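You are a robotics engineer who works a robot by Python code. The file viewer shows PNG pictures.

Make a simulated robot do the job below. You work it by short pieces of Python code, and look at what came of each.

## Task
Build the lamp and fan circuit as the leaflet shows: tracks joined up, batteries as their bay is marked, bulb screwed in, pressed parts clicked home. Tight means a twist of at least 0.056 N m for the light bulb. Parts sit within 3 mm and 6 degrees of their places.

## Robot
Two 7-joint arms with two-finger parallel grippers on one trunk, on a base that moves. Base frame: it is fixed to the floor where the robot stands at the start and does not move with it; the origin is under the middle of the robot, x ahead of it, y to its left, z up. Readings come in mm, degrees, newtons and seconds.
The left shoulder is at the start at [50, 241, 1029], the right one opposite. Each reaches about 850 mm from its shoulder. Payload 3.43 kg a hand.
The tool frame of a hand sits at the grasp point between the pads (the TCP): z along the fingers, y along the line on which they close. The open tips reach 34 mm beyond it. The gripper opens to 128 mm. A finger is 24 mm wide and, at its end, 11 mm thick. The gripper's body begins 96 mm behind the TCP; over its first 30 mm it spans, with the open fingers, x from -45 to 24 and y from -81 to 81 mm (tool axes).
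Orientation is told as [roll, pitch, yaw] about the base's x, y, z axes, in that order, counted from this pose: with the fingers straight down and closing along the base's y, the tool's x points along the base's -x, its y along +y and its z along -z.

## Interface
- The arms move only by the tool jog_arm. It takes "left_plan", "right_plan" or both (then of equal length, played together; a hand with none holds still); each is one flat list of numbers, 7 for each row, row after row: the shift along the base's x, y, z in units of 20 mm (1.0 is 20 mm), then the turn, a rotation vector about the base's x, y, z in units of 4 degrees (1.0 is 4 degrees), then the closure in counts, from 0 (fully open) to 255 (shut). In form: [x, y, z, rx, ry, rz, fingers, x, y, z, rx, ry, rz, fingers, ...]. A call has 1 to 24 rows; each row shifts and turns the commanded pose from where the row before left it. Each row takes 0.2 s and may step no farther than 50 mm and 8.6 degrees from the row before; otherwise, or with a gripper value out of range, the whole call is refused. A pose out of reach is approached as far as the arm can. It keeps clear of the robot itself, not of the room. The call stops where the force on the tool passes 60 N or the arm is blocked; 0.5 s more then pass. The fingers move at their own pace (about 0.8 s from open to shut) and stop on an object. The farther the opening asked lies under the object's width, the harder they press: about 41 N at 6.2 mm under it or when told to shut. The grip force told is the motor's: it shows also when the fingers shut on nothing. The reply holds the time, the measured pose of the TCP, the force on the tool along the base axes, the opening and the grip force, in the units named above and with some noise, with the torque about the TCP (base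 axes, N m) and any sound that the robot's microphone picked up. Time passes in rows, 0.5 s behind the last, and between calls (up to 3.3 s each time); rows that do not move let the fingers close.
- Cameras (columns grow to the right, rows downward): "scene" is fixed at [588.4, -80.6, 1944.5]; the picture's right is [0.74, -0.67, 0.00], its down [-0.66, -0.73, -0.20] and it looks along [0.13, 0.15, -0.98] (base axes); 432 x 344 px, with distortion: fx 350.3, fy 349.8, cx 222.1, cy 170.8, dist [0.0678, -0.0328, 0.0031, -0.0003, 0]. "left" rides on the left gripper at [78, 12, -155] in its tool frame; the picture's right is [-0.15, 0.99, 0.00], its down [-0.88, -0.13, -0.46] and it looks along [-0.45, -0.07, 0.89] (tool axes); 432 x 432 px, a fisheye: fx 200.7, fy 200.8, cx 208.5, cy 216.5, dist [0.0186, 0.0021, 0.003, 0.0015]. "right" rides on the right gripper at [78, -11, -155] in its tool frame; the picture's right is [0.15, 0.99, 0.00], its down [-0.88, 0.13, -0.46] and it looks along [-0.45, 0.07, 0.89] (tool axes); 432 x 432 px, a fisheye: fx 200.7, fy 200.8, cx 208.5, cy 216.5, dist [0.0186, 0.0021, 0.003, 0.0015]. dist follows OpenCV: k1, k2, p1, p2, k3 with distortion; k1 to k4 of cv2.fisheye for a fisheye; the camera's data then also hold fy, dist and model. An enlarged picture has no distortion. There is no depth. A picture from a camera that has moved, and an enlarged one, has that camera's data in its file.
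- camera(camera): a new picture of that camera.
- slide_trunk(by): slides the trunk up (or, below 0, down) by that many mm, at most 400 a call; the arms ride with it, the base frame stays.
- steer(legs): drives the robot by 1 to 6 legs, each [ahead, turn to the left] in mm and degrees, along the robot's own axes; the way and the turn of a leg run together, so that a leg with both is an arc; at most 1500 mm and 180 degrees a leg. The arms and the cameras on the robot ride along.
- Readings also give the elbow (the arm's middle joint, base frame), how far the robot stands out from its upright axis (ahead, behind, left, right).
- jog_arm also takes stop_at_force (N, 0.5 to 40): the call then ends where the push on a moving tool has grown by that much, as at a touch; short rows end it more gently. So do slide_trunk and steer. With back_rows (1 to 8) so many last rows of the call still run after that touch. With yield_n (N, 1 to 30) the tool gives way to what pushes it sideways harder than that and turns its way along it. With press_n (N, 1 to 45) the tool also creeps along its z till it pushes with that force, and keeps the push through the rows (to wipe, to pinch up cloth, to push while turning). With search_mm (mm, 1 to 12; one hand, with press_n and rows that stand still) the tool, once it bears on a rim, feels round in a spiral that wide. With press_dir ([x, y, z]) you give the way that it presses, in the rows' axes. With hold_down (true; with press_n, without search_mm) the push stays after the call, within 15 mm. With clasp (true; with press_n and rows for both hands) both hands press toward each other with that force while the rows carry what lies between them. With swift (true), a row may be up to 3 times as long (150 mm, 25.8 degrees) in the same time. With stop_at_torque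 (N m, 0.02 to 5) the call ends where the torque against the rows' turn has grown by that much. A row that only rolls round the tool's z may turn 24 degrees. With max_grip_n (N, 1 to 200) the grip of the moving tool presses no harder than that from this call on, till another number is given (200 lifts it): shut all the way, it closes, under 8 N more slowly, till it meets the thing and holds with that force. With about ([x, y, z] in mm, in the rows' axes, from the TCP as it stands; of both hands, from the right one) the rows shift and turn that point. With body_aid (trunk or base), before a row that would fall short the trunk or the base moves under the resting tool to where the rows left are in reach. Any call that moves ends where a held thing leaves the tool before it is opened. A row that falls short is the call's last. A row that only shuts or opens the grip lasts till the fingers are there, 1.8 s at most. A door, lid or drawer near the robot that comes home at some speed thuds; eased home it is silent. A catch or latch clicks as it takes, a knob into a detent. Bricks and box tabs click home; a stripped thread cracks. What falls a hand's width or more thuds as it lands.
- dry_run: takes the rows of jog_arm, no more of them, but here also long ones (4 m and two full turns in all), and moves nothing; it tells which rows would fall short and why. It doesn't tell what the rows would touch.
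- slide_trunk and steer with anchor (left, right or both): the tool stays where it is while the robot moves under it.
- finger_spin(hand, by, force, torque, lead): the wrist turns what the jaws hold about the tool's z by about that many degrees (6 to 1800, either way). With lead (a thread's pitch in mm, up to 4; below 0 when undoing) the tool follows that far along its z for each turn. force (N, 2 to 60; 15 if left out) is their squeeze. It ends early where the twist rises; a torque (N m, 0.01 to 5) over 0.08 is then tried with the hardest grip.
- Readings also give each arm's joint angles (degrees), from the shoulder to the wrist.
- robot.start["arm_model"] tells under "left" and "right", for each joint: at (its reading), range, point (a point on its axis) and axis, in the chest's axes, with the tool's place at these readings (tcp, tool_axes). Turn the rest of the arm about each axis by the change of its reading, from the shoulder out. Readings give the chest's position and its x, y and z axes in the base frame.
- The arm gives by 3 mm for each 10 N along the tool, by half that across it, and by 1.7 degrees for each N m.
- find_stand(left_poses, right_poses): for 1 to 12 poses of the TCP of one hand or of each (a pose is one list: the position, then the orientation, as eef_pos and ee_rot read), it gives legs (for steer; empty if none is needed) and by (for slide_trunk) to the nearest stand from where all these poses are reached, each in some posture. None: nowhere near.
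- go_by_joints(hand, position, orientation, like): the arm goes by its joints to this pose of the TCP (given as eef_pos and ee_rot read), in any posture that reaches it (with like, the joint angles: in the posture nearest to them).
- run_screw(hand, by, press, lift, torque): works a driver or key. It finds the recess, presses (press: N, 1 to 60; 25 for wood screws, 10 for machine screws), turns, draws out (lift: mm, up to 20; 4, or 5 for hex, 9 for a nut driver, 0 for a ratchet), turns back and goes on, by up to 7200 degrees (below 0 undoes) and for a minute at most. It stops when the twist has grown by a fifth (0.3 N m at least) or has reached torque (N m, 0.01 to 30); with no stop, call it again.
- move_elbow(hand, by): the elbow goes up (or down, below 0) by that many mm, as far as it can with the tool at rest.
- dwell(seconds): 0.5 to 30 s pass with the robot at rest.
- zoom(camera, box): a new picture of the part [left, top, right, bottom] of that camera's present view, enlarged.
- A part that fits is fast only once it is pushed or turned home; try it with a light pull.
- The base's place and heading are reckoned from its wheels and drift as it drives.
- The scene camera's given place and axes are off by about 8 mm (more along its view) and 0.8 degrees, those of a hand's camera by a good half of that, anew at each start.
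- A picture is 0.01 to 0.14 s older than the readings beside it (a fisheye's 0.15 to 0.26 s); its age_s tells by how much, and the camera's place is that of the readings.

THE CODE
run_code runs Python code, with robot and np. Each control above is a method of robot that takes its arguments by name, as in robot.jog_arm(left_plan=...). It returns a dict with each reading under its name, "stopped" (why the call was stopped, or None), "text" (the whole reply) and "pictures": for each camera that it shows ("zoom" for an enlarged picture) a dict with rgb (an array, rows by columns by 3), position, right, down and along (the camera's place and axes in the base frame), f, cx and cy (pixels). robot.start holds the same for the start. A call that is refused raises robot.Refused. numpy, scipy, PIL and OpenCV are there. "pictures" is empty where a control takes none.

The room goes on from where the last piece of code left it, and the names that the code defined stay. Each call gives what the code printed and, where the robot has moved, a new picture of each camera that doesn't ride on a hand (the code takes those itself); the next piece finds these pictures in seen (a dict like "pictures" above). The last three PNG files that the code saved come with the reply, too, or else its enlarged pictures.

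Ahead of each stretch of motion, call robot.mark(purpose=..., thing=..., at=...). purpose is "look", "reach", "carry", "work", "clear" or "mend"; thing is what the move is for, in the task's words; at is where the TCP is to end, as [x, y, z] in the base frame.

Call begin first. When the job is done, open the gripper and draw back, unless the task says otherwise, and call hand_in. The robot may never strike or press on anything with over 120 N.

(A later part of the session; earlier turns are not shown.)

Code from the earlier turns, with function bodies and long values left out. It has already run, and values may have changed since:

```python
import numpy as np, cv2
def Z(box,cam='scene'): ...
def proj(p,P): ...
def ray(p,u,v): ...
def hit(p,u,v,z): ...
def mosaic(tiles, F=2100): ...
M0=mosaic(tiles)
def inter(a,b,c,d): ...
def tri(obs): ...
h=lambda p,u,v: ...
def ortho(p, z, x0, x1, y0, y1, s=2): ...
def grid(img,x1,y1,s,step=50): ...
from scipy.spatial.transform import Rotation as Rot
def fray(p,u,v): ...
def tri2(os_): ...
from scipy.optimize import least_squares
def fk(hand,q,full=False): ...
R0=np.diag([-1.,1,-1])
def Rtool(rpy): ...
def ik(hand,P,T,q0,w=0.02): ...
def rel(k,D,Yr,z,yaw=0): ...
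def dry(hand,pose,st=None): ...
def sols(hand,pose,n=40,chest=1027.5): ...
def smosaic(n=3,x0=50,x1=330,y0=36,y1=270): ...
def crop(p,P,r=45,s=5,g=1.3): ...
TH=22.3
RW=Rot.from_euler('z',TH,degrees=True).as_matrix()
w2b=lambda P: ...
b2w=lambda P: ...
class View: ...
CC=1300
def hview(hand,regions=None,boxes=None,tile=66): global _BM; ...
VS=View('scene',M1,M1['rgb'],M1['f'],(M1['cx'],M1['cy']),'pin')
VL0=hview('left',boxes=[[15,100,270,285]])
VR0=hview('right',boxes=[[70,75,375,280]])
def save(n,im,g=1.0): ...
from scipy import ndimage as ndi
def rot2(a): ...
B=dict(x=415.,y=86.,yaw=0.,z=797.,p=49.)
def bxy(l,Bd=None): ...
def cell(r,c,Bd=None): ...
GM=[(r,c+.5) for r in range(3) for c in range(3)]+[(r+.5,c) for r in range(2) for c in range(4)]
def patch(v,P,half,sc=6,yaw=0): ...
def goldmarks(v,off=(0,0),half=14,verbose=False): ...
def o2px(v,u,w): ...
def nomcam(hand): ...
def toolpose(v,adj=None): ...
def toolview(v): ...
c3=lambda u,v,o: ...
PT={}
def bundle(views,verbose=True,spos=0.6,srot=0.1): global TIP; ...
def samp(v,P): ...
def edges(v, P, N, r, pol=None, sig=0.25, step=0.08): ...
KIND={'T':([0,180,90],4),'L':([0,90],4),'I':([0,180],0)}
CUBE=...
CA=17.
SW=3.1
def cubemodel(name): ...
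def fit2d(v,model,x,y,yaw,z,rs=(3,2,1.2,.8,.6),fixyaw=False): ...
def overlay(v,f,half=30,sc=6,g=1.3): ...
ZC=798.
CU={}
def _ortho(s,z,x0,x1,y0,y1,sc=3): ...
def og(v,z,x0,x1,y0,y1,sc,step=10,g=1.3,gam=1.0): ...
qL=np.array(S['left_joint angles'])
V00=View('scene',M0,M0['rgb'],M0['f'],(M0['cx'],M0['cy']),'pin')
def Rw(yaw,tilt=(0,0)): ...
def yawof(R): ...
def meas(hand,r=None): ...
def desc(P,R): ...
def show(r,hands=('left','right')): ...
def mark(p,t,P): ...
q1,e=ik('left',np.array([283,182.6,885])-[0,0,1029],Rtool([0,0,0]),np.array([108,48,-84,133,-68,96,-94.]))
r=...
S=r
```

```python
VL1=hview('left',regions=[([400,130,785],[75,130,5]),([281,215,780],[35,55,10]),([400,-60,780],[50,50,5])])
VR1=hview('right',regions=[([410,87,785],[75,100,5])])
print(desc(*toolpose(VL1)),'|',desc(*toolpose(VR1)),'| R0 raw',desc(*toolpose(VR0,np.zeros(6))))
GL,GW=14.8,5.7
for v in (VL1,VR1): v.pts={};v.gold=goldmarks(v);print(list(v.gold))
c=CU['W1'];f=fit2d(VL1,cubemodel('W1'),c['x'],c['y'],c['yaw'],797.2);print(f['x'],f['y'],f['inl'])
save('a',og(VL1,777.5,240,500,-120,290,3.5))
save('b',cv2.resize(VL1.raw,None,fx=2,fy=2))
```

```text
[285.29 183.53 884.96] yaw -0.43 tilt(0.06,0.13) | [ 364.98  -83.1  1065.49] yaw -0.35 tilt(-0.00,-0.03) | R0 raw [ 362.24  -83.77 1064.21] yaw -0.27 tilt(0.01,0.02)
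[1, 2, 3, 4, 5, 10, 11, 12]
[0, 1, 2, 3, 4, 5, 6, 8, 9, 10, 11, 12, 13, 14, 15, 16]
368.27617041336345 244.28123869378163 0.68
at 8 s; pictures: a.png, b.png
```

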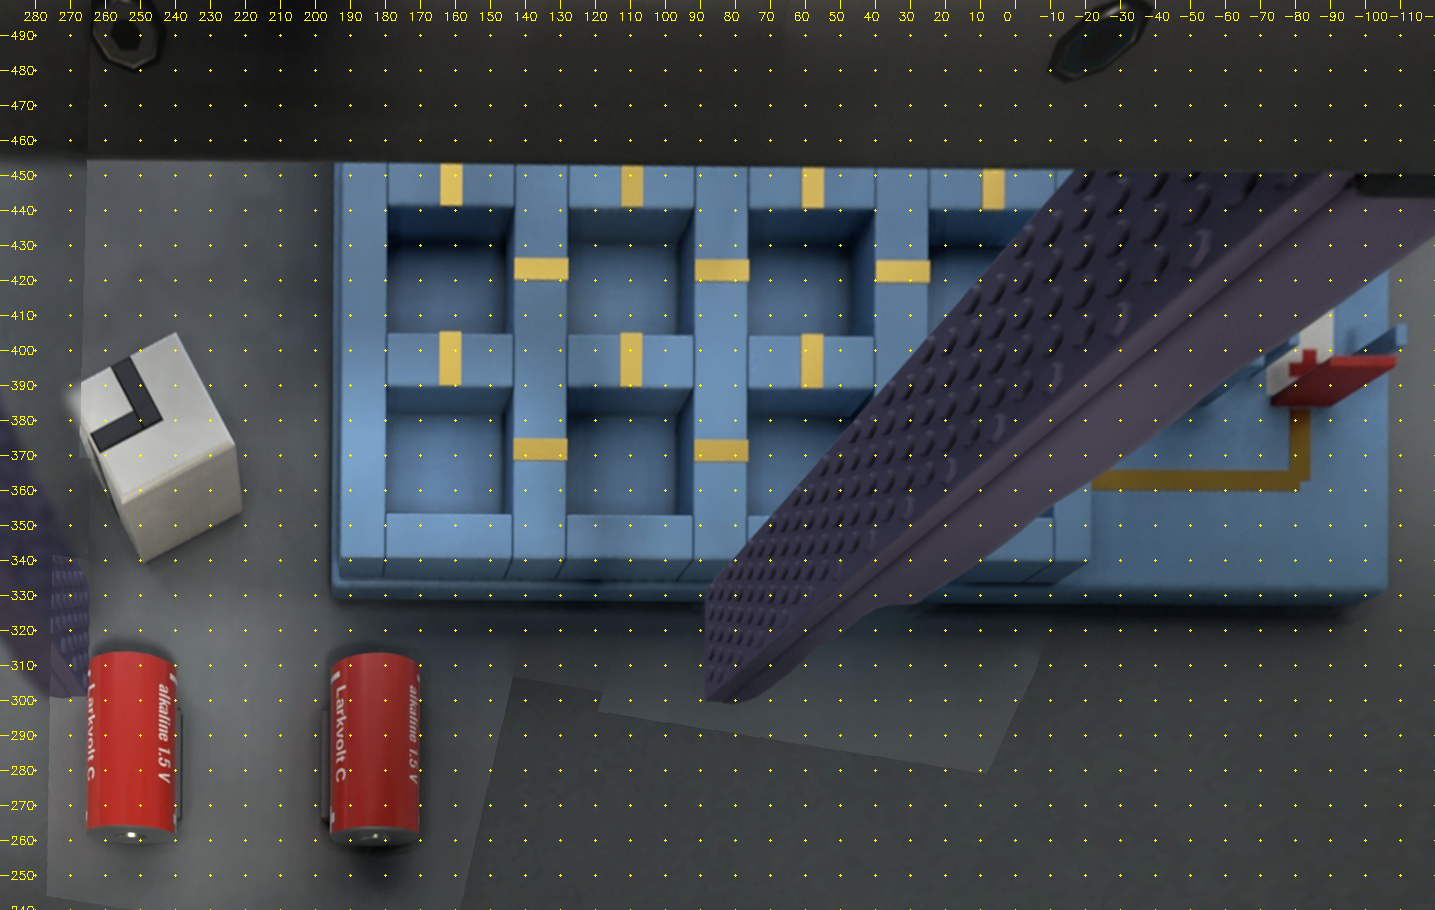

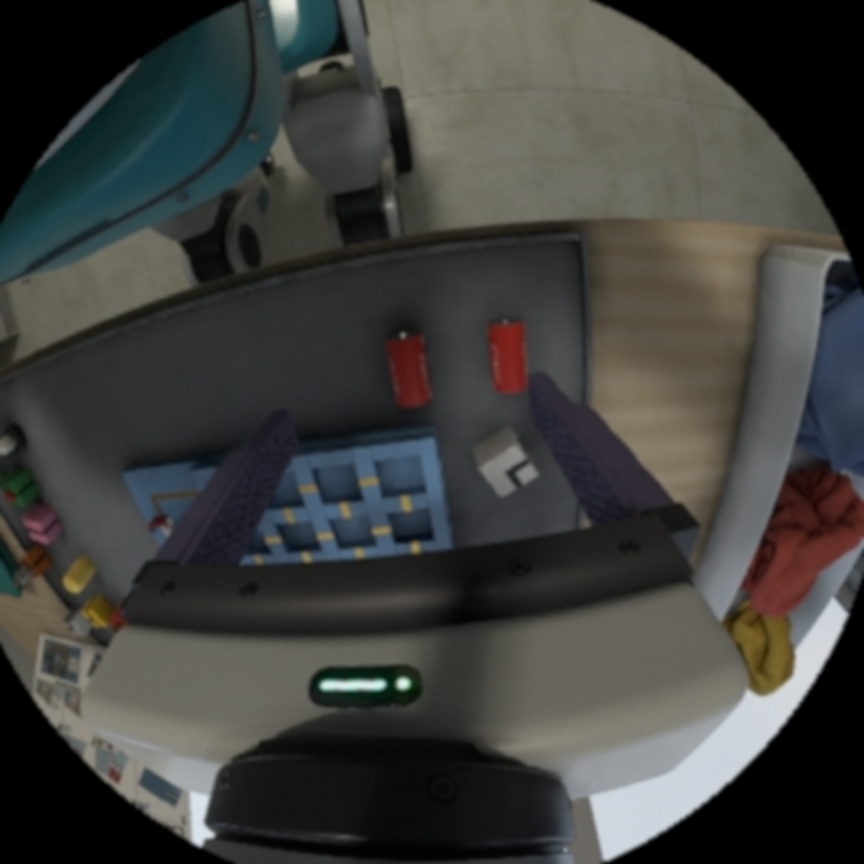

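```python
print(np.array([VR1.gold[i]-VR0.gold[i] for i in VR1.gold]).mean(0),np.array([VR1.gold[i]-VR0.gold[i] for i in VR1.gold]).std(0))
def cubemodel(name):
    kind,r0=CUBE[name];arms=KIND[kind][0];P=[];N=[];pol=[];typ=[]
    for a in (0,90,180,270):
        R=rot2(a)
        for s in np.arange(-14,14.1,2.0):
            if a in arms and abs(s)<4.5: continue
            P.append(R@[CA,s]);N.append(R@[1,0]);pol.append(0);typ.append(0)
        if a in arms:
            for s in np.arange(max(r0,.5),15.1,.5):
                for sg in(-1,1): P.append(R@[s,sg*SW]);N.append(R@[0,sg]);pol.append(1);typ.append(1)
            for s in np.arange(-2,2.1,.5): P.append(R@[16.0,s]);N.append(R@[1,0]);pol.append(1);typ.append(2)
    return np.array(P),np.array(N),np.array(pol),np.array(typ)
CA=16.8;SW=2.9
def addcube(v,k,off=(0,0),z=None):
    c=CU[k];z=z or ZC;f=fit2d(v,cubemodel(k),c['x']+off[0],c['y']+off[1],c['yaw'],z);v.pts[k+'c']=(v.proj([f['x'],f['y'],z]),0.6 if f['inl']>.6 else 2);return f
ZC=797.2
for k in CU: CU[k]=addcube(VS,k)
for v,ks in ((VL0,['purple','Y1','Y2','teal','W1','W2','pink','green']),(VR0,['Y2','teal','W1','W2','W3','pink','green','orange'])):
    for k in ks: addcube(v,k)
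f=addcube(VL1,'W1',(3,0));print(f['x'],f['y'],f['inl'],f['dw'])
def setpose(v,P,R):
    p,Rc=nomcam(v.cam);v.o=np.array(P)+R@p;v.R=R@Rc;v.adj=np.zeros(6)
VIEWS=[VS,VL0,VR0,VL1,VR1]
bundle(VIEWS,spos=1.0)
for v in VIEWS[1:]: print(desc(*toolpose(v)))
print({k:v.round(1).tolist() for k,v in PT.items() if k.endswith('c')})
```

```text
[-0.10818182  0.74293862] [0.17998179 0.27725252]
368.2928071370753 244.27331396828342 0.84 [-0.1   0.02  0.01]
scene 17 gold rms 0.06 pts rms 0.39 [0. 0. 0. 0. 0. 0.]
left 15 gold rms 0.20 pts rms 0.30 [-0.16  0.07 -1.38 -0.    0.07  0.02]
right 16 gold rms 0.14 pts rms 0.30 [ 2.87  0.37  0.42  0.02 -0.04 -0.06]
left 8 gold rms 0.14 pts rms 0.06 [-1.93 -0.03  0.61 -0.02  0.   -0.05]
right 16 gold rms 0.08 pts rms 0.00 [-0.1  -0.41  0.14  0.01 -0.01  0.  ]
left tips [[-0.0, 0.2], [-0.1, -0.9], [0.1, 0.1], [0.8, 0.6]]
right tips [[0.0, 0.4], [-0.4, -0.3], [0.1, -0.8], [-0.1, 0.1]]
left [ 5.46 -3.25 -5.11  0.25 -0.2   0.22]
right [-2.03 -3.93  0.7   0.24  0.02 -0.15]
scene [-1.   -0.58 -0.15  0.3   0.33  0.75]
{'x': 413.74, 'y': 87.35, 'yaw': -0.44, 'z': 787.63, 'p': 49.99} tip [11.45 64.12 34.  ]
sd [0.48 0.55 1.3  0.13 0.12 0.08 0.43 0.52 1.26 0.12 0.11 0.08] [1.04 0.62 0.09 1.79 0.16]
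[ 306.88  213.47 1091.06] yaw -0.25 tilt(0.03,0.00)
[ 365.25  -83.44 1064.7 ] yaw -0.32 tilt(0.05,0.04)
[283.34 183.37 885.57] yaw -0.48 tilt(0.06,0.11)
[ 364.9   -83.47 1065.64] yaw -0.34 tilt(0.00,-0.02)
{'W1c': [366.9, 244.1, 797.5], 'W2c': [540.4, 26.0, 797.3], 'W3c': [577.1, -407.2, 796.8], 'Y1c': [605.8, 159.7, 797.3], 'Y2c': [621.1, 89.7, 797.5], 'greenc': [326.6, -305.9, 797.0], 'orangec': [447.7, -393.8, 796.1], 'pinkc': [381.0, -302.1, 797.4], 'purplec': [632.3, 248.5, 797.2], 'tealc': [599.1, 11.1, 797.5]}
at 8 s; pictures: none, as the robot has not moved
```

```python
CMD={'left':dict(P=np.array([283,182.6,885.]),yaw=-0.5,op=128.2,tilt=np.zeros(2)),'right':dict(P=np.array([365,-83.5,1065.2]),yaw=-0.33,op=128.2,tilt=np.zeros(2))}
def clo(op): return float(np.clip(round(255*(1-op/128.2)),0,255))
def wp(P=None,yaw=None,op=None,d=None,tilt=None,v=None): return dict(P=P,yaw=yaw,op=op,d=d,tilt=tilt,v=v)
def dense(hand,wps,vmax,wmax,round_=0.45):
    c=CMD[hand];X=[np.r_[c['P'],c['yaw'],c['tilt'],c['op']]];T=[0.]
    for w in wps:
        x=X[-1].copy()
        if w['P'] is not None: x[:3]=w['P']
        if w['d'] is not None: x[:3]+=w['d']
        if w['yaw'] is not None: x[3]=w['yaw']
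        if w['tilt'] is not None: x[4:6]=w['tilt']
        if w['op'] is not None: x[6]=w['op']
        T.append(T[-1]+max(np.linalg.norm(x[:3]-X[-1][:3])/(w['v'] or vmax),np.linalg.norm(x[3:6]-X[-1][3:6])/wmax,1e-3));X.append(x)
    X=np.array(X);t=np.linspace(0,T[-1],801);D=np.stack([np.interp(t,T,X[:,i]) for i in range(7)],1)
    if len(wps)>1 and round_>0:
        sg=min(round_/(T[-1]/800),150);n=int(4*sg)+1
        E=np.r_[2*D[0]-D[n:0:-1],D,2*D[-1]-D[-2:-n-2:-1]];D[:,:6]=ndi.gaussian_filter1d(E,sg,axis=0)[n:-n,:6]
    D[0]=X[0];D[-1]=X[-1];return D,T[-1]
def rowsof(hand,D,N,ramp):
    u=np.linspace(0,N,2001);vel=np.minimum(1,np.minimum(u,N-u)/max(ramp,1e-6)+1e-9);s=np.r_[0,np.cumsum((vel[1:]+vel[:-1])/2)];s/=s[-1]
    si=np.interp(np.arange(N+1),u,s)*800;X=np.stack([np.interp(si,np.arange(801),D[:,i]) for i in range(7)],1);X[-1]=D[-1];return X
def torows(X):
    rows=[]
    for a,b in zip(X[:-1],X[1:]):
        rv=Rot.from_matrix(Rw(b[3],b[4:6])@Rw(a[3],a[4:6]).T).as_rotvec(degrees=True)
        rows.append([*(RW@(b[:3]-a[:3])/20),*(RW@rv/4),clo(b[6])])
    return rows
def setcmd(hand,x): CMD[hand]=dict(P=np.array(x[:3],float),yaw=float(x[3]),tilt=np.array(x[4:6],float),op=float(x[6]))
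def plan(moves,vmax=42,wmax=8.4,ramp=1.5,pre=None,post=None):
    Ds={hd:dense(hd,w,vmax,wmax) for hd,w in moves.items()};T=max(d[1] for d in Ds.values());rp=min(ramp,max(T,.5));N=int(np.ceil(T+rp-1e-6))
    Xs={}
    for hd,(D,_) in Ds.items():
        X=rowsof(hd,D,N,min(rp,N/2))
        for o in (post or {}).get(hd,[]) or [None]*max([len(x) for x in (post or {}).values()]+[0]):
            x=X[-1].copy()
            if o is not None: x[6]=o
            X=np.r_[X,[x]]
        Xs[hd]=X
    return Xs
LOG=[]
def go(left=None,right=None,vmax=42,wmax=8.4,ramp=1.5,post=None,test=False,force=False,quiet=False,**kw):
    global S
    moves={k:v for k,v in (('left',left),('right',right)) if v is not None}
    Xs=plan(moves,vmax,wmax,ramp,post=post);N=len(next(iter(Xs.values())))-1
    nch=int(np.ceil(N/24));cuts=[0]+[N-24*(nch-1-i) for i in range(nch)]
    if test or not force:
        idx=np.unique(np.round(np.linspace(0,N,min(N,24)+1)).astype(int))
        t=robot.dry_run(**{hd+'_plan':[float(x) for row in torows(X[idx]) for x in row] for hd,X in Xs.items()})['text']
        if test: print(N,'rows:',t);return Xs
        if 'every row is in reach' not in t: raise RuntimeError(t)
    for a,b in zip(cuts[:-1],cuts[1:]):
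        r=robot.jog_arm(**{hd+'_plan':[float(x) for row in torows(X[a:b+1]) for x in row] for hd,X in Xs.items()},**kw);S=r;LOG.append(r['text'])
        for hd,X in Xs.items(): setcmd(hd,X[b])
        if r['stopped']: break
    if not quiet or r['stopped']: show(r,list(moves))
    return r
def cview(hand,regions,use_cmd=True):
    v=hview(hand,regions=regions);v.pts={};v.gold={};v.read=toolpose(v)
    if use_cmd: c=CMD[hand];setpose(v,c['P'],Rw(c['yaw'],c['tilt']));v.wpose=1.8
    return v
def draw(v,polys,c,half,sc=2.0,g=1.3,col=(0,255,255)):
    # crop of the view's own picture round world point c with 3D polylines
    u0=v.proj(c);hp=np.linalg.norm(v.proj(np.array(c)+[0,half,0])-v.proj(np.array(c)-[0,half,0]))/2;n=int(hp);u0=np.round(u0).astype(int)
    s=sc*200/n;Mx=np.array([[s,0,-s*(u0[0]-n)],[0,s,-s*(u0[1]-n)]]);im=cv2.warpAffine(v.img,Mx,(int(400*sc),int(400*sc)),flags=cv2.INTER_CUBIC);im=(im*g).clip(0,255).astype(np.uint8)
    for pl_ in polys:
        q=(v.proj(np.array(pl_,float))-u0+n)*s
        for p in q: cv2.circle(im,(int(round(p[0]*8)),int(round(p[1]*8))),7,col,-1,cv2.LINE_AA,3)
    return im
def circ(c,r,ax='z',n=48):
    a=np.linspace(0,2*np.pi,n,endpoint=False);e={'z':([1,0,0],[0,1,0]),'x':([0,1,0],[0,0,1]),'y':([1,0,0],[0,0,1])}[ax];return np.array(c)+r*(np.outer(np.cos(a),e[0])+np.outer(np.sin(a),e[1]))
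def rect(c,hx,hy,yaw=0,step=1.5):
    P=[[s,sg*hy] for s in np.arange(-hx,hx+.01,step) for sg in(-1,1)]+[[sg*hx,s] for s in np.arange(-hy,hy+.01,step) for sg in(-1,1)]
    return np.c_[np.array(P)@rot2(yaw).T+c[:2],np.full(len(P),c[2])]
def batm(x,y,z,r=12.9): return [circ([x-23.5,y,z],r,'x'),circ([x+25,y,z],r,'x'),circ([x-25,y,z],4,'x',20)]
BAT1=np.array([283,183.,777.3]);BAT2=np.array([283.6,252.8,777.3])
save('a',np.hstack([draw(VL1,batm(*BAT1),BAT1,40,1.6,1.6),draw(VL1,batm(*BAT2),BAT2,40,1.6,1.6)]))
save('b',np.hstack([draw(VR0,batm(*BAT1),BAT1,50,1.6,1.6),draw(VS,batm(*BAT1),BAT1,40,1.6,1.6)]))
ZP=B['z']-12
save('c',np.hstack([og(v,ZP,370,455,-110,-25,8) for v in (VR0,VL0)]))
print(bxy([0,-137]),bxy([0,-173]))
```

```text
[412.68229977 -49.65040659] [412.40491573 -85.64933794]
at 8 s; pictures: a.png, b.png, c.png
```

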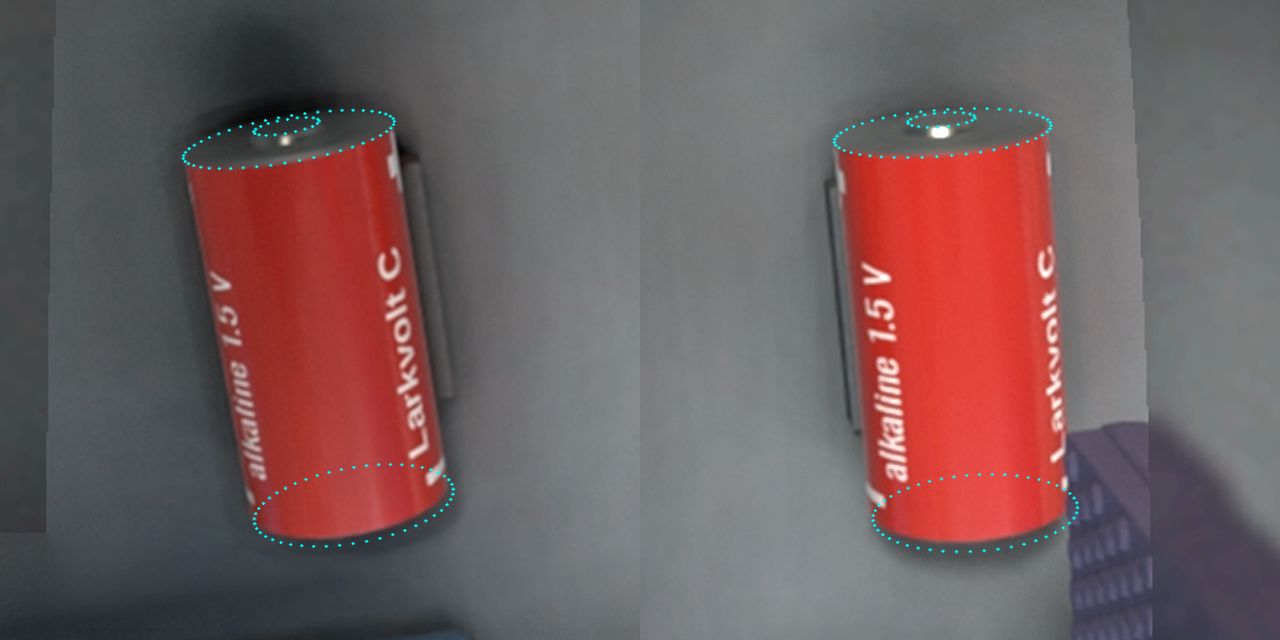

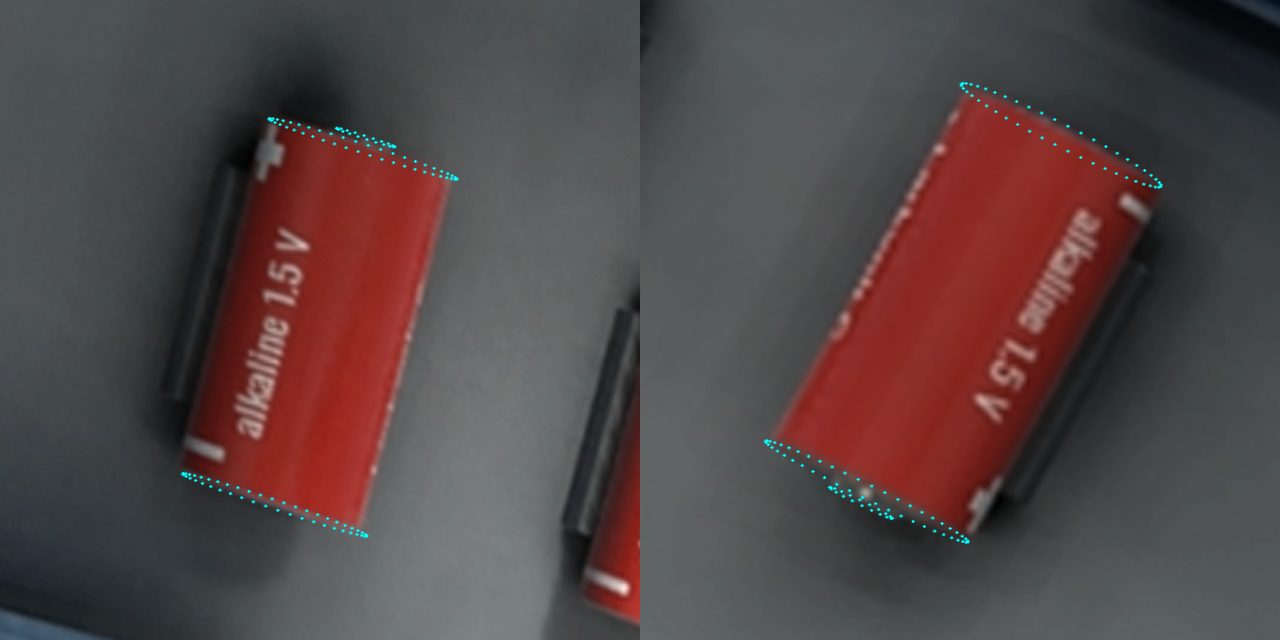

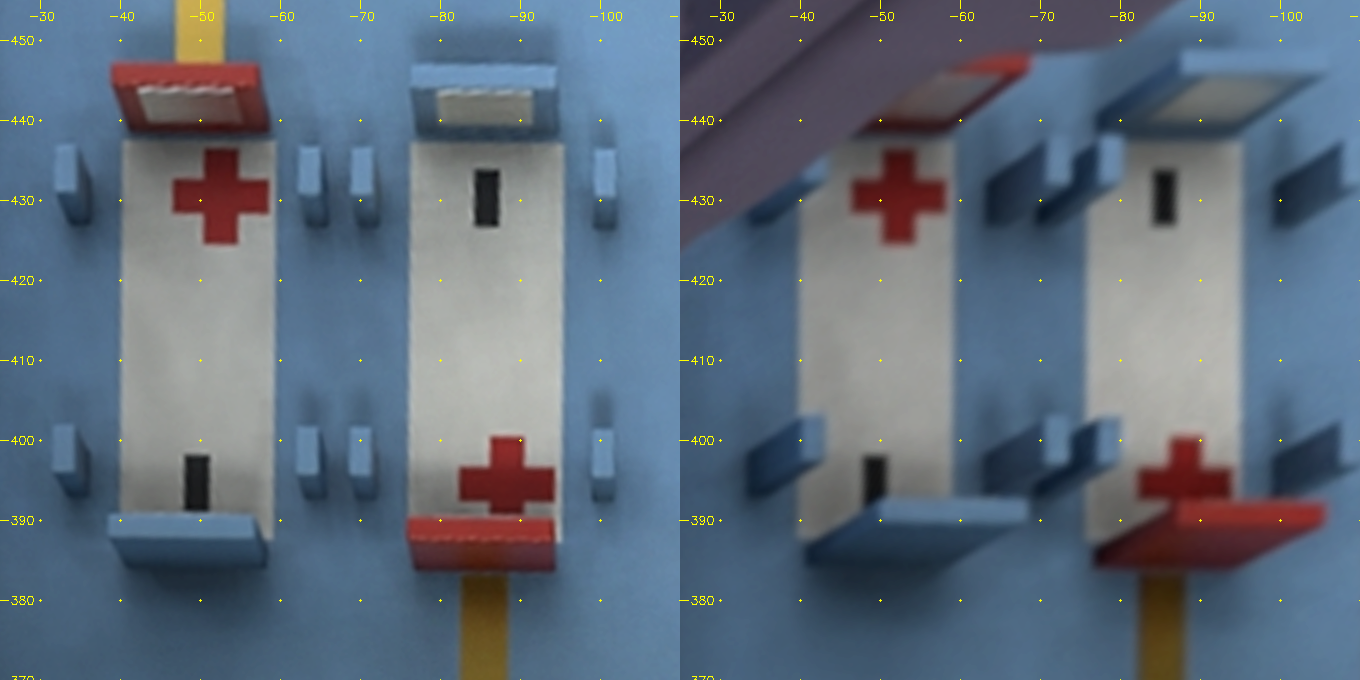

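```python
Pg=np.array([282.5,182.5,807.2])
mark('reach','battery',Pg)
r=go(left=[wp(Pg+[0,0,45],op=42),wp(Pg)],right=[wp([470,-340,965],yaw=-70,op=40)])
r=robot.jog_arm(left_plan=[0,0,0,0,0,0,255]);S=r;CMD['left']['op']=0;show(r,['left'])
```

```text
t 10.2 stopped: None | chest [   1.2   -1.9 1028.2]
  left [283.5  182.36 808.1 ] yaw -0.40 tilt(0.00,0.10) F [0.6 0.3 0.2] M [-0.01 -0.03 -0.01] open 42.7 grip 0.0 q [ 95.  55. -92. 142. -86.  89. -93.]
  right [ 468.64 -339.2   963.  ] yaw -69.70 tilt(-0.28,-0.10) F [-0.6 -0.6 -1.1] M [ 0.01 -0.02 -0.03] open 40.0 grip 0.1 q [ 123.   55. -106.   89.  -71.  102.  -77.]
   left joints allow a turn about the tool's z of : [80.0, -260.0]
   right joints allow a turn about the tool's z of : [260.0, -90.0]
t 10.9 stopped: None | chest [   1.2   -1.9 1028.2]
  left [283.46 182.27 808.2 ] yaw -0.40 tilt(0.00,0.10) F [0.3 0.2 0. ] M [-0.03 -0.01  0.01] open 24.6 grip 41.1 q [ 95.  55. -92. 142. -86.  89. -93.]
   left_mean force : [-0.32, 0.12, -0.23]
   right_mean force : [0.06, -0.09, 0.14]
   left joints allow a turn about the tool's z of : [80.0, -260.0]
at 11 s; pictures: scene
```

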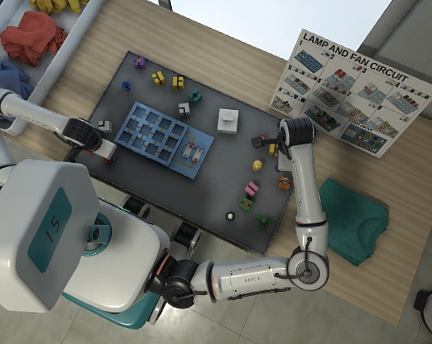

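```python
Ph=np.r_[bxy([0,-137]),842]
mark('carry','battery',Ph)
r=go(left=[wp(d=[2,0,18],yaw=2),wp([300,160,858],yaw=25),wp([Ph[0],Ph[1]+8,856],yaw=172),wp(Ph,yaw=180+B['yaw'])],wmax=8.5)
VL2=cview('left',[([410,30,785],[75,140,8]),([412,-50,815],[35,30,15])])
VL2.gold=goldmarks(VL2);print(list(VL2.gold),desc(*VL2.read))
VR2=cview('right',[([450,-330,790],[130,90,10]),([560,-130,790],[50,50,10]),([410,0,785],[70,110,5])])
VR2.gold=goldmarks(VR2);print(list(VR2.gold),desc(*VR2.read))
save('a',draw(VL2,[],[412,-50,800],90,2.4))
save('b',cv2.resize(np.hstack([VL2.raw,VR2.raw]),None,fx=1.7,fy=1.7))
```

```text
t 16.3 stopped: None | chest [   1.1   -2.  1028.8]
  left [413.04 -49.43 841.8 ] yaw 179.60 tilt(-0.10,-0.10) F [ 0.2  0.2 -0.6] M [-0.02 -0.01 -0.01] open 24.5 grip 41.6 q [ 107.    4. -101.   89.  -72.   81.   81.]
   left joints allow a turn about the tool's z of : [250.0, -110.0]
[0, 1, 2, 3, 4, 5, 6, 7, 8, 9, 10, 11, 12, 13, 14, 15, 16] [414.59 -48.39 842.33] yaw 179.65 tilt(-0.13,-0.22)
[6] [ 468.43 -339.11  963.5 ] yaw -69.70 tilt(-0.20,-0.19)
at 16 s; pictures: scene, a.png, b.png
```

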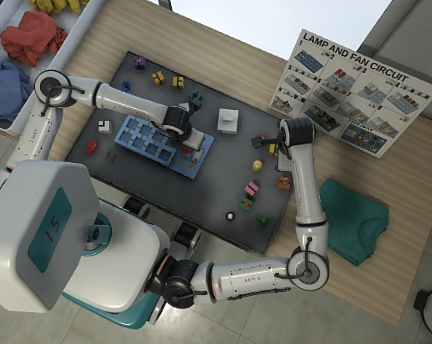

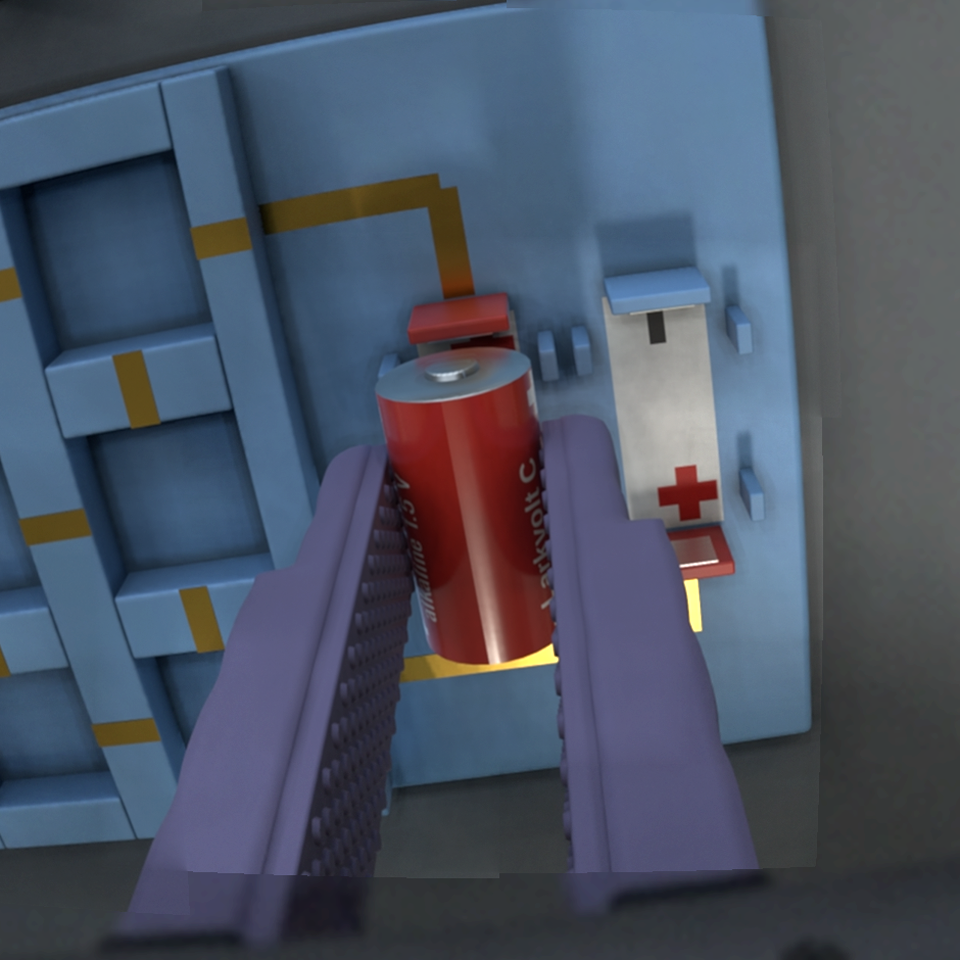

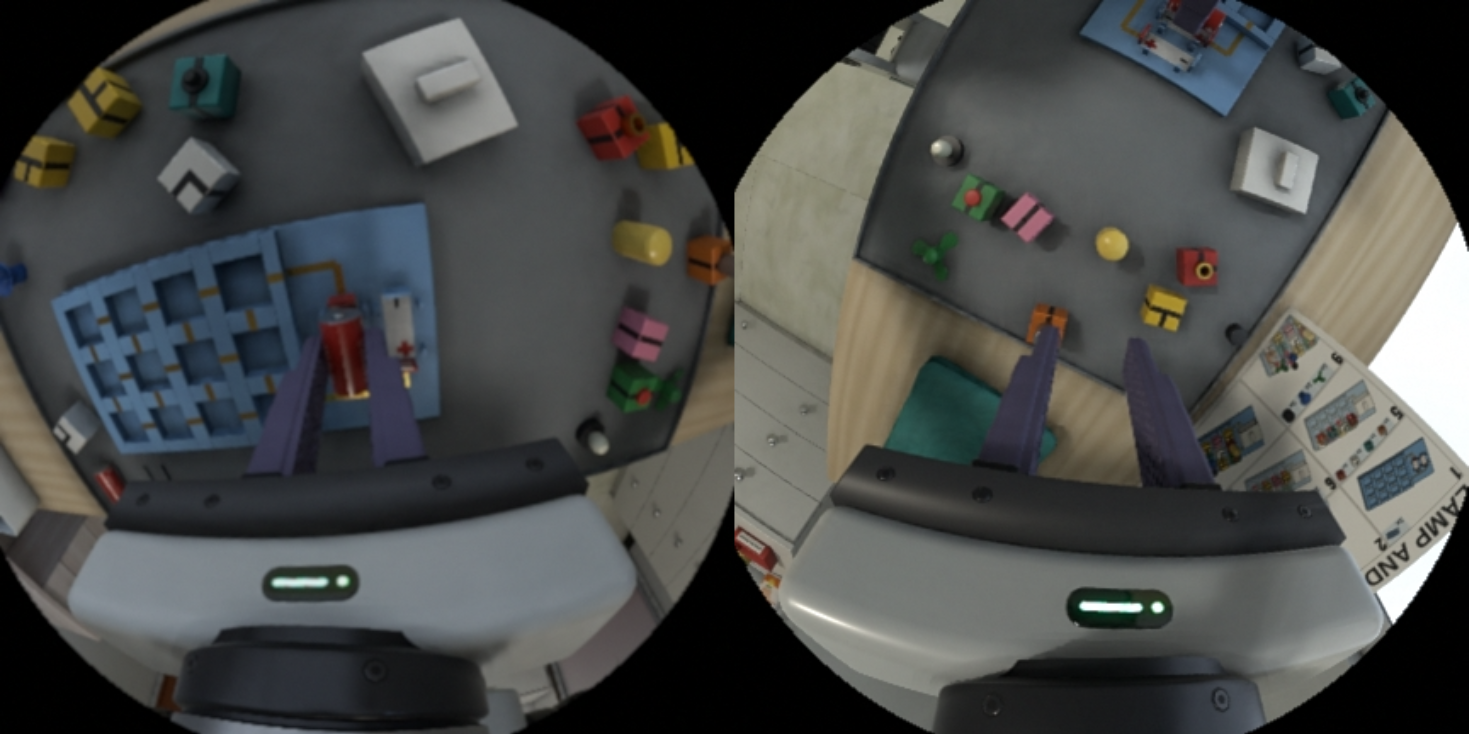

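```python
VL2=cview('left',[([410,30,785],[75,140,8]),([412,-50,815],[35,30,15]),([580,50,795],[60,65,5]),([560,-130,790],[50,50,10])])
VL2.gold=goldmarks(VL2)
for k in CU:
    if k+'c' in PT: CU[k].update(x=PT[k+'c'][0],y=PT[k+'c'][1])
    else: p=VS.hit(VS.pts[k+'c'][0],ZC);CU[k].update(x=p[0],y=p[1])
for v,ks in ((VL2,['W2','teal','Y2']),(VR2,['pink','green','red','Y3'])):
    for k in ks: f=addcube(v,k);print(k,np.round([f['x']-CU[k]['x'],f['y']-CU[k]['y'],f['yaw']-CU[k]['yaw']],2),f['inl'])
VR2.gold={}
setpose(VL1,[283,182.6,885],Rw(-0.5));VL1.wpose=1.8
VIEWS=[VS,VL0,VR0,VL1,VR1,VL2,VR2]
bundle(VIEWS,spos=1.0)
for v in VIEWS[1:]: print(desc(*toolpose(v)))
print({k:v.round(1).tolist() for k,v in PT.items() if k.endswith('c')})
tv=toolview(VL2)
def batt(x,y,z,r=12.5): return [circ([x+23.4,y,z],r,'x'),circ([x-24.4,y,z],r,'x'),circ([x+24.6,y,z],4,'x',20)]
tips=[[[s,sg*12.4,34] for s in np.arange(-11.5,11.6,1)] for sg in (-1,1)]
save('a',draw(tv,batt(0,0,29.9)+tips,[0,0,30],40,2.4))
ZP=B['z']-12
save('b',og(VL2,ZP+14,370,455,-110,-25,10))
```

```text
W2 [-2.07  0.03 -0.07] 0.84
teal [-1.77  0.08  0.19] 0.64
Y2 [-1.4   0.75  0.18] 0.87
pink [ 1.58 -1.17 -0.09] 0.95
green [ 1.47 -0.88 -0.1 ] 0.96
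red [ 2.39 -1.6  -0.14] 0.75
Y3 [ 2.02 -1.75 -0.21] 0.88
scene 17 gold rms 0.07 pts rms 0.39 [0. 0. 0. 0. 0. 0.]
left 15 gold rms 0.22 pts rms 0.29 [-0.46 -0.54 -1.25 -0.11  0.15  0.01]
right 16 gold rms 0.14 pts rms 0.31 [ 2.88 -0.03  0.39  0.03 -0.06 -0.05]
left 8 gold rms 0.14 pts rms 0.10 [-0.2   0.14  0.43 -0.02 -0.01  0.01]
right 16 gold rms 0.08 pts rms 0.00 [-0.12 -0.7   0.29  0.   -0.02 -0.  ]
left 17 gold rms 0.24 pts rms 0.08 [ 0.68  0.17 -0.21 -0.04 -0.01 -0.01]
right 0 gold rms 0.00 pts rms 0.13 [-0.95  0.07 -0.07  0.    0.05  0.02]
left tips [[0.1, -0.0], [0.0, -0.7], [0.1, 0.4], [0.5, 1.0]]
right tips [[0.4, -0.1], [-0.3, -0.3], [0.2, -0.1], [-0.3, 1.0]]
left [ 4.58 -3.49 -6.81  0.17  0.03  0.21]
right [-2.24 -3.84 -0.79  0.26  0.07 -0.23]
scene [-0.61 -0.79 -2.22  0.27  0.33  0.65]
{'x': 412.77, 'y': 86.96, 'yaw': -0.35, 'z': 789.05, 'p': 50.0} tip [11.57 64.6  34.08]
sd [0.3  0.39 1.   0.06 0.07 0.07 0.42 0.49 0.99 0.11 0.1  0.07] [0.44 0.39 0.07 1.05 0.08]
[ 306.35  212.54 1091.09] yaw -0.26 tilt(-0.06,-0.11)
[ 365.29  -83.8  1064.68] yaw -0.32 tilt(0.07,0.05)
[282.84 182.7  885.46] yaw -0.49 tilt(0.01,-0.02)
[ 364.91  -83.79 1065.8 ] yaw -0.35 tilt(0.01,-0.03)
[413.39 -49.57 841.76] yaw 179.55 tilt(0.01,-0.04)
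[ 468.94 -339.91  964.89] yaw -69.98 tilt(-0.05,0.00)
{'W1c': [365.7, 243.6, 799.0], 'W2c': [539.5, 25.8, 798.8], 'W3c': [577.3, -407.6, 797.6], 'Y1c': [604.8, 159.6, 798.8], 'Y2c': [620.0, 89.6, 799.0], 'greenc': [326.3, -306.4, 798.2], 'orangec': [447.8, -394.3, 796.9], 'pinkc': [380.8, -302.8, 798.1], 'purplec': [631.1, 248.4, 798.8], 'tealc': [598.1, 11.0, 799.0], 'Y3c': [540.3, -317.9, 803.4], 'redc': [542.2, -263.6, 815.2]}
at 16 s; pictures: a.png, b.png
```

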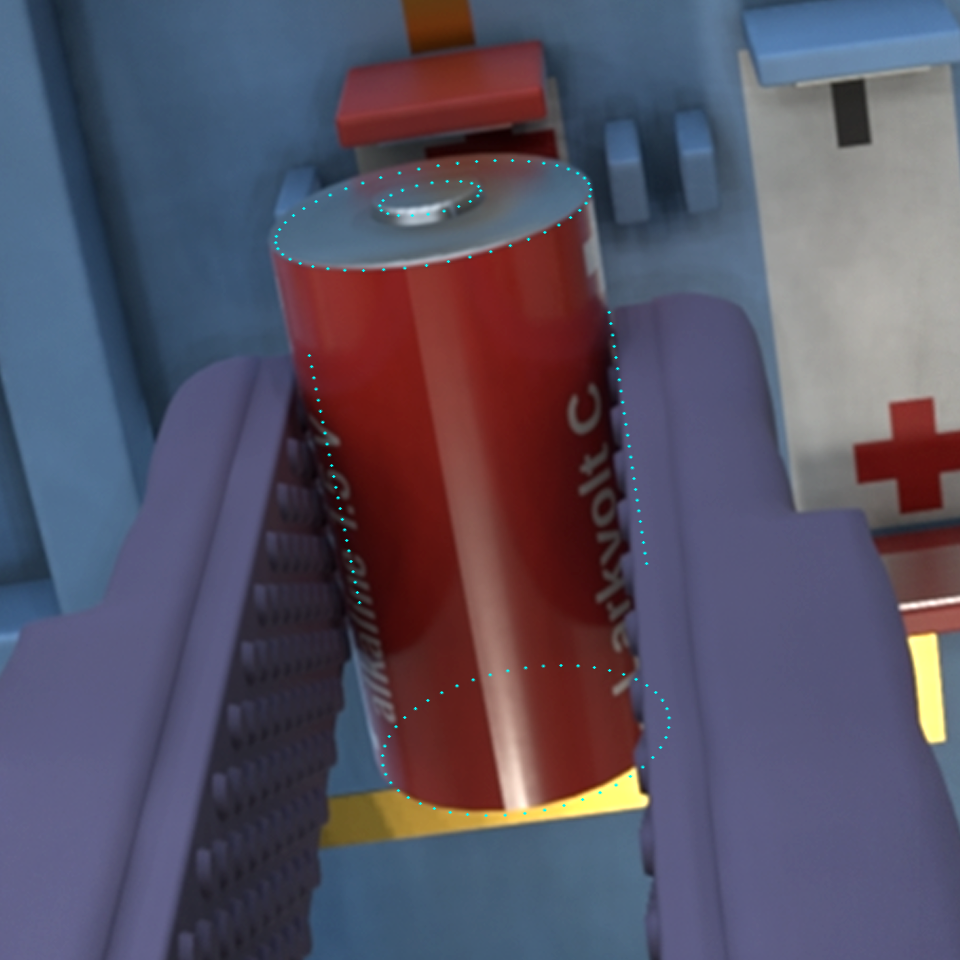

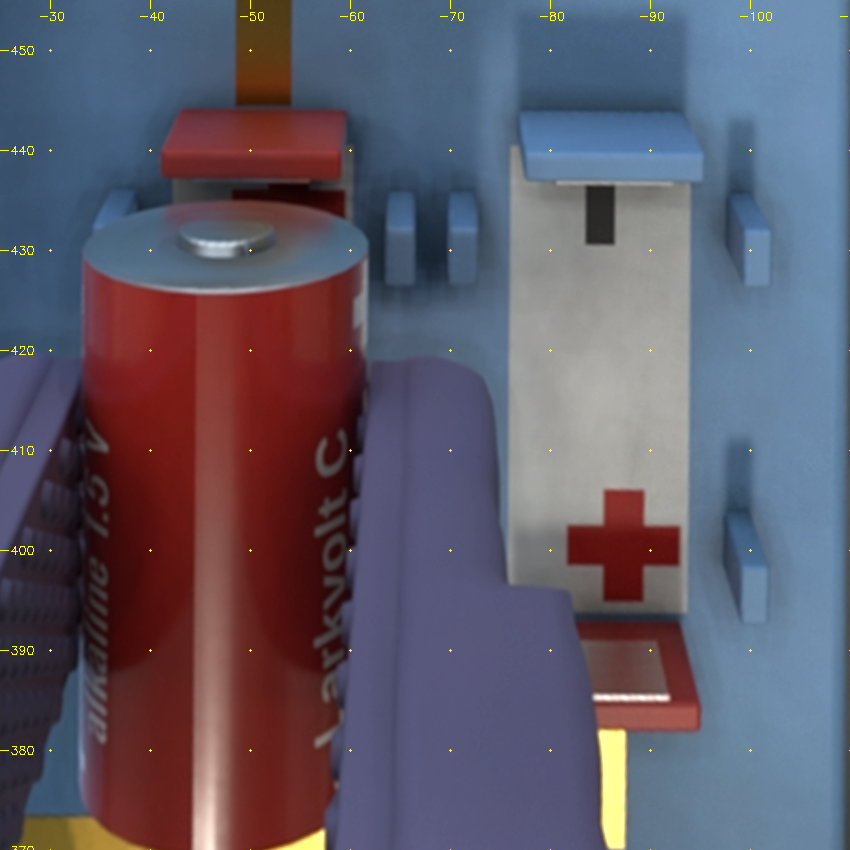

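```python
def sync(hand,v):
    P,R=toolpose(v);c=CMD[hand];c['P']=P.copy();y=yawof(R);c['yaw']=c['yaw']+((y-c['yaw']+180)%360-180)
sync('left',VL2)
Pt=np.r_[bxy([-0.3,-137]),819.5]
mark('carry','battery',Pt)
r=go(left=[wp([Pt[0],Pt[1],837],yaw=180+B['yaw']),wp(Pt-[0,0,4])],vmax=5,ramp=0.5,stop_at_force=10)
print(r['text'])
```

```text
t 17.8 stopped: None | chest [   0.8   -1.8 1029. ]
  left [411.72 -49.21 819.9 ] yaw 179.60 tilt(-0.10,-0.20) F [-1.   1.   6.7] M [0.01 0.11 0.01] open 24.5 grip 40.3 q [ 105.    4. -103.   89.  -74.   79.   82.]
   left joints allow a turn about the tool's z of : [250.0, -110.0]
time_s: 17.8
left_eef_pos: [715.6, 227.7, 819.9]
left_ee_rot: [0.2, -0.1, -158.1]
left_force: [-1.3, 0.6, 6.7]
left_moment: [-0.03, 0.11, 0.01]
left_opening: 24.5
left_finger_force: 40.3
left_joint angles: [105.4, 4.0, -102.9, 89.3, -74.1, 78.6, 81.7]
left_elbow: [552.5, 472.7, 1105.4]
right_eef_pos: [878.2, -18.6, 963.4]
right_ee_rot: [-0.1, 0.0, -47.3]
right_force: [0.1, 0.4, 0.0]
right_moment: [0.0, 0.04, 0.0]
right_opening: 40.0
right_finger_force: 0.1
right_joint angles: [123.3, 54.6, -106.0, 89.2, -71.2, 102.1, -76.7]
right_elbow: [699.7, -249.5, 1132.4]
left joints allow a turn about the tool's z of: [250.0, -110.0]
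trunk travel left (down, up): [-200.0, 201.0]
robot x, y, heading: [314.5, 118.1, 22.0]
stands out: [538.0, 280.0, 300.0, 550.0]
chest position: [317.4, 115.6, 1029.0]
chest axes: [[0.9265, 0.3764, 0.0005], [-0.3764, 0.9265, -0.0002], [-0.0005, 0.0, 1.0]]
at 18 s; pictures: scene
```

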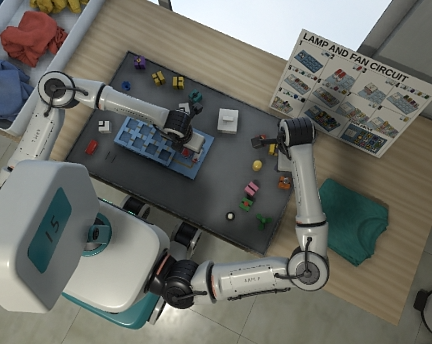

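```python
def bundle_patch():
    import inspect
def locate(v,cubes=(),spos=1.0,srot=0.15,verbose=True):
    # refine the view's pose from gold marks and known cube tops (calibration fixed)
    G=np.array([np.r_[cell(r,c),B['z']] for r,c in GM]);v.adj=np.zeros(6)
    for it in range(2):
        v.gold=goldmarks(v)
        for k in cubes: addcube(v,k)
        def f(a):
            res=[a/([spos]*3+[srot]*3)]
            if v.gold: ids=list(v.gold);res.append((v.proj(G[ids],None,a)-np.array([v.gold[i] for i in ids])).ravel()/0.4)
            for k in cubes: res.append((v.proj([CU[k]['x'],CU[k]['y'],ZC],None,a)-v.pts[k+'c'][0])/(v.pts[k+'c'][1]*2))
            return np.concatenate(res)
        s=least_squares(f,v.adj,loss='soft_l1',f_scale=2);v.adj=s.x
    if verbose: print('locate: gold',len(v.gold),'rms %.2f'%np.sqrt((s.fun[6:]**2).mean() if len(s.fun)>6 else 0),desc(*toolpose(v)),'| adj',v.adj.round(2))
    return toolpose(v)
VL3=cview('left',[([410,30,785],[75,140,8]),([412,-50,790],[35,30,15])],use_cmd=False);locate(VL3,srot=.3)
tv=toolview(VL3)
save('a',draw(tv,batt(0.3,0,29.9),[0,0,30],45,2.4))
save('b',draw(VL3,[c*[1,1,1] for c in batt(*bxy([0,-137]),789.6)],[412,-50,790],45,2.4))
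```

```text
locate: gold 17 rms 0.72 [412.49 -50.49 819.89] yaw 179.53 tilt(-0.13,-0.09) | adj [ 0.08 -1.46 -0.26  0.2  -0.03 -0.07]
at 18 s; pictures: a.png, b.png
```

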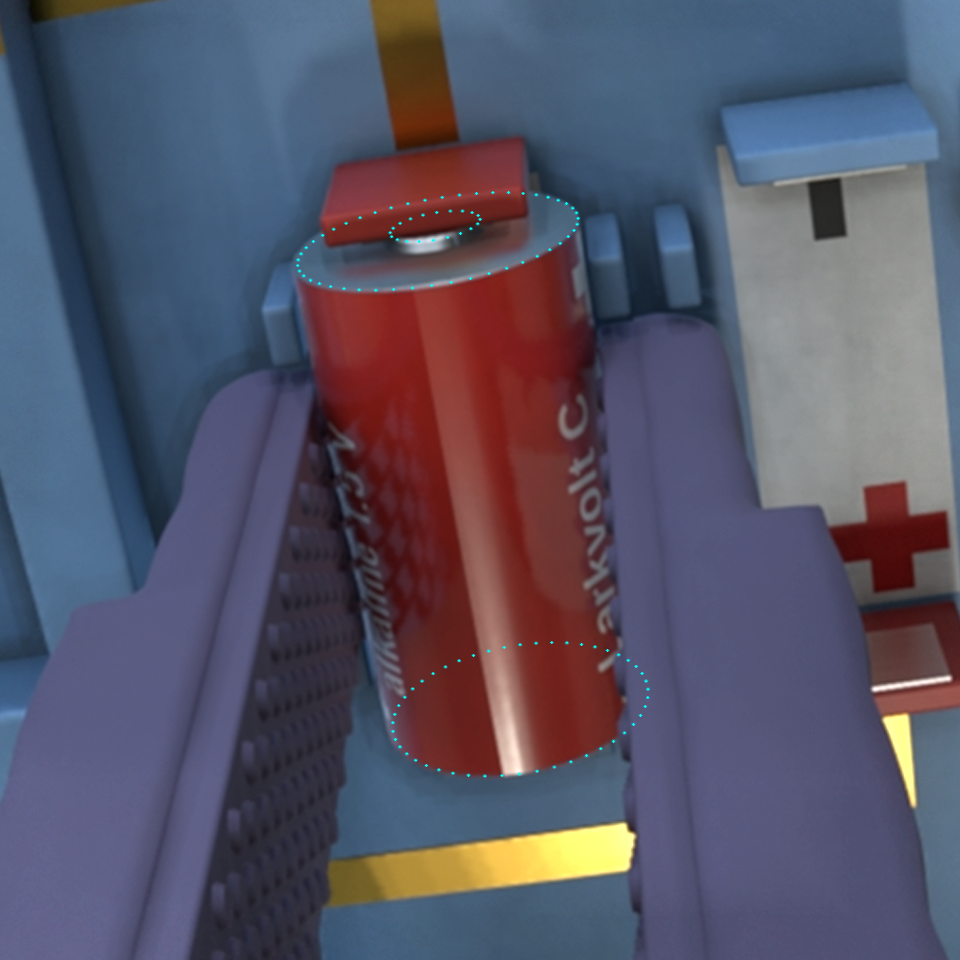

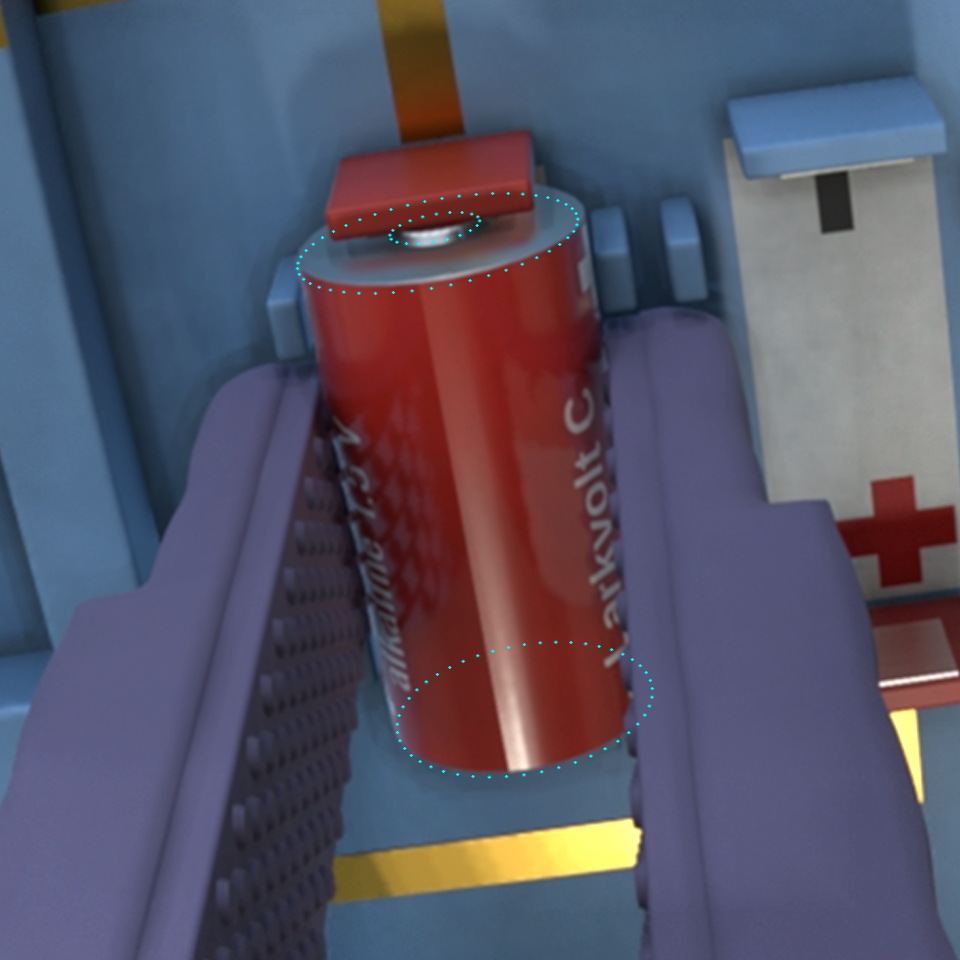

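```python
mark('work','battery',Pt)
r=robot.jog_arm(left_plan=[0,0,0,0,0,0,255]*4,press_n=22);S=r;show(r,['left'])
```

```text
t 19.0 stopped: None | chest [   0.9   -1.3 1030.7]
  left [411.68 -49.3  819.7 ] yaw 179.60 tilt(0.20,-0.40) F [ 0.4  1.2 20.8] M [0.04 0.12 0.03] open 24.5 grip 41.1 q [ 105.    4. -103.   89.  -74.   78.   82.]
   left_mean force : [-1.34, 1.11, 18.14]
   right_mean force : [0.32, -0.06, -0.17]
   left joints allow a turn about the tool's z of : [250.0, -110.0]
at 19 s; pictures: scene
```

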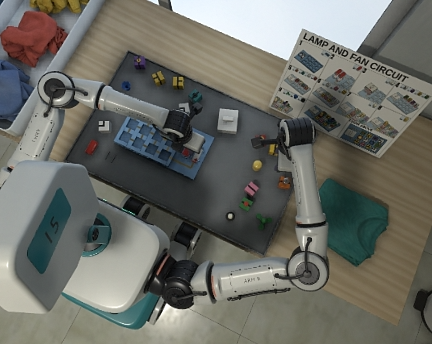

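```python
def syncr(hand):
    P,R=meas(hand);c=CMD[hand];c['P']=P.copy();c['yaw']=c['yaw']+((yawof(R)-c['yaw']+180)%360-180)
def grip(hand,op,quiet=False,**kw):
    global S
    r=robot.jog_arm(**{hand+'_plan':[0,0,0,0,0,0,clo(op)]},**kw);S=r;CMD[hand]['op']=op;LOG.append(r['text'])
    if not quiet: show(r,[hand])
    return r
BAT2=np.array([282.6,252.3,777.8])
mark('clear','battery',[412,-50,850])
grip('left',32);syncr('left');CMD['left']['yaw']=179.65
W_=[wp(d=[0,0,22]),wp([400,-20,862],yaw=172,op=40),wp([BAT2[0]+4,BAT2[1]-10,860],yaw=93,op=62),wp([BAT2[0],BAT2[1],848],yaw=89.6)]
go(left=W_+[wp([BAT2[0],BAT2[1],816.8])],test=True)
mark('reach','second battery',[BAT2[0],BAT2[1],848])
r=go(left=W_)
VL4=cview('left',[([390,130,785],[55,70,5]),([283,252,780],[35,25,12]),([366,244,795],[25,25,3])]);locate(VL4,['W1'],spos=2)
def batw(x,y,z,r=12.5): return [circ([x-23.4,y,z],r,'x'),circ([x+24.4,y,z],r,'x'),circ([x-24.6,y,z],4,'x',20)]
save('a',draw(VL4,batw(*BAT2),BAT2,45,2.4))
```

```text
t 20.9 stopped: None | chest [   0.7   -1.5 1027.9]
  left [415.15 -50.08 817.8 ] yaw 179.60 tilt(-0.20,-0.10) F [ 0.3  0.1 -0.9] M [-0.01  0.    0.  ] open 32.5 grip 0.1 q [ 105.    4. -103.   88.  -74.   79.   81.]
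   left_mean force : [-0.23, -0.13, 0.21]
   right_mean force : [-0.18, -0.08, 0.14]
   left joints allow a turn about the tool's z of : [250.0, -110.0]
14 rows: every row is in reach
t 24.0 stopped: None | chest [   0.6   -1.3 1027.6]
  left [279.53 251.22 836.5 ] yaw 89.50 tilt(0.00,0.00) F [ 0.5 -0.4  0.1] M [ 0.04 -0.02  0.01] open 61.5 grip 0.1 q [107.  72. -96. 143. -79.  92. -20.]
   left joints allow a turn about the tool's z of : [150.0, -190.0]
locate: gold 17 rms 2.31 [277.38 245.39 839.15] yaw 90.61 tilt(0.10,-0.12) | adj [-4.12 -6.78 -8.7  -0.13 -0.1   1.01]
at 24 s; pictures: scene, a.png
```

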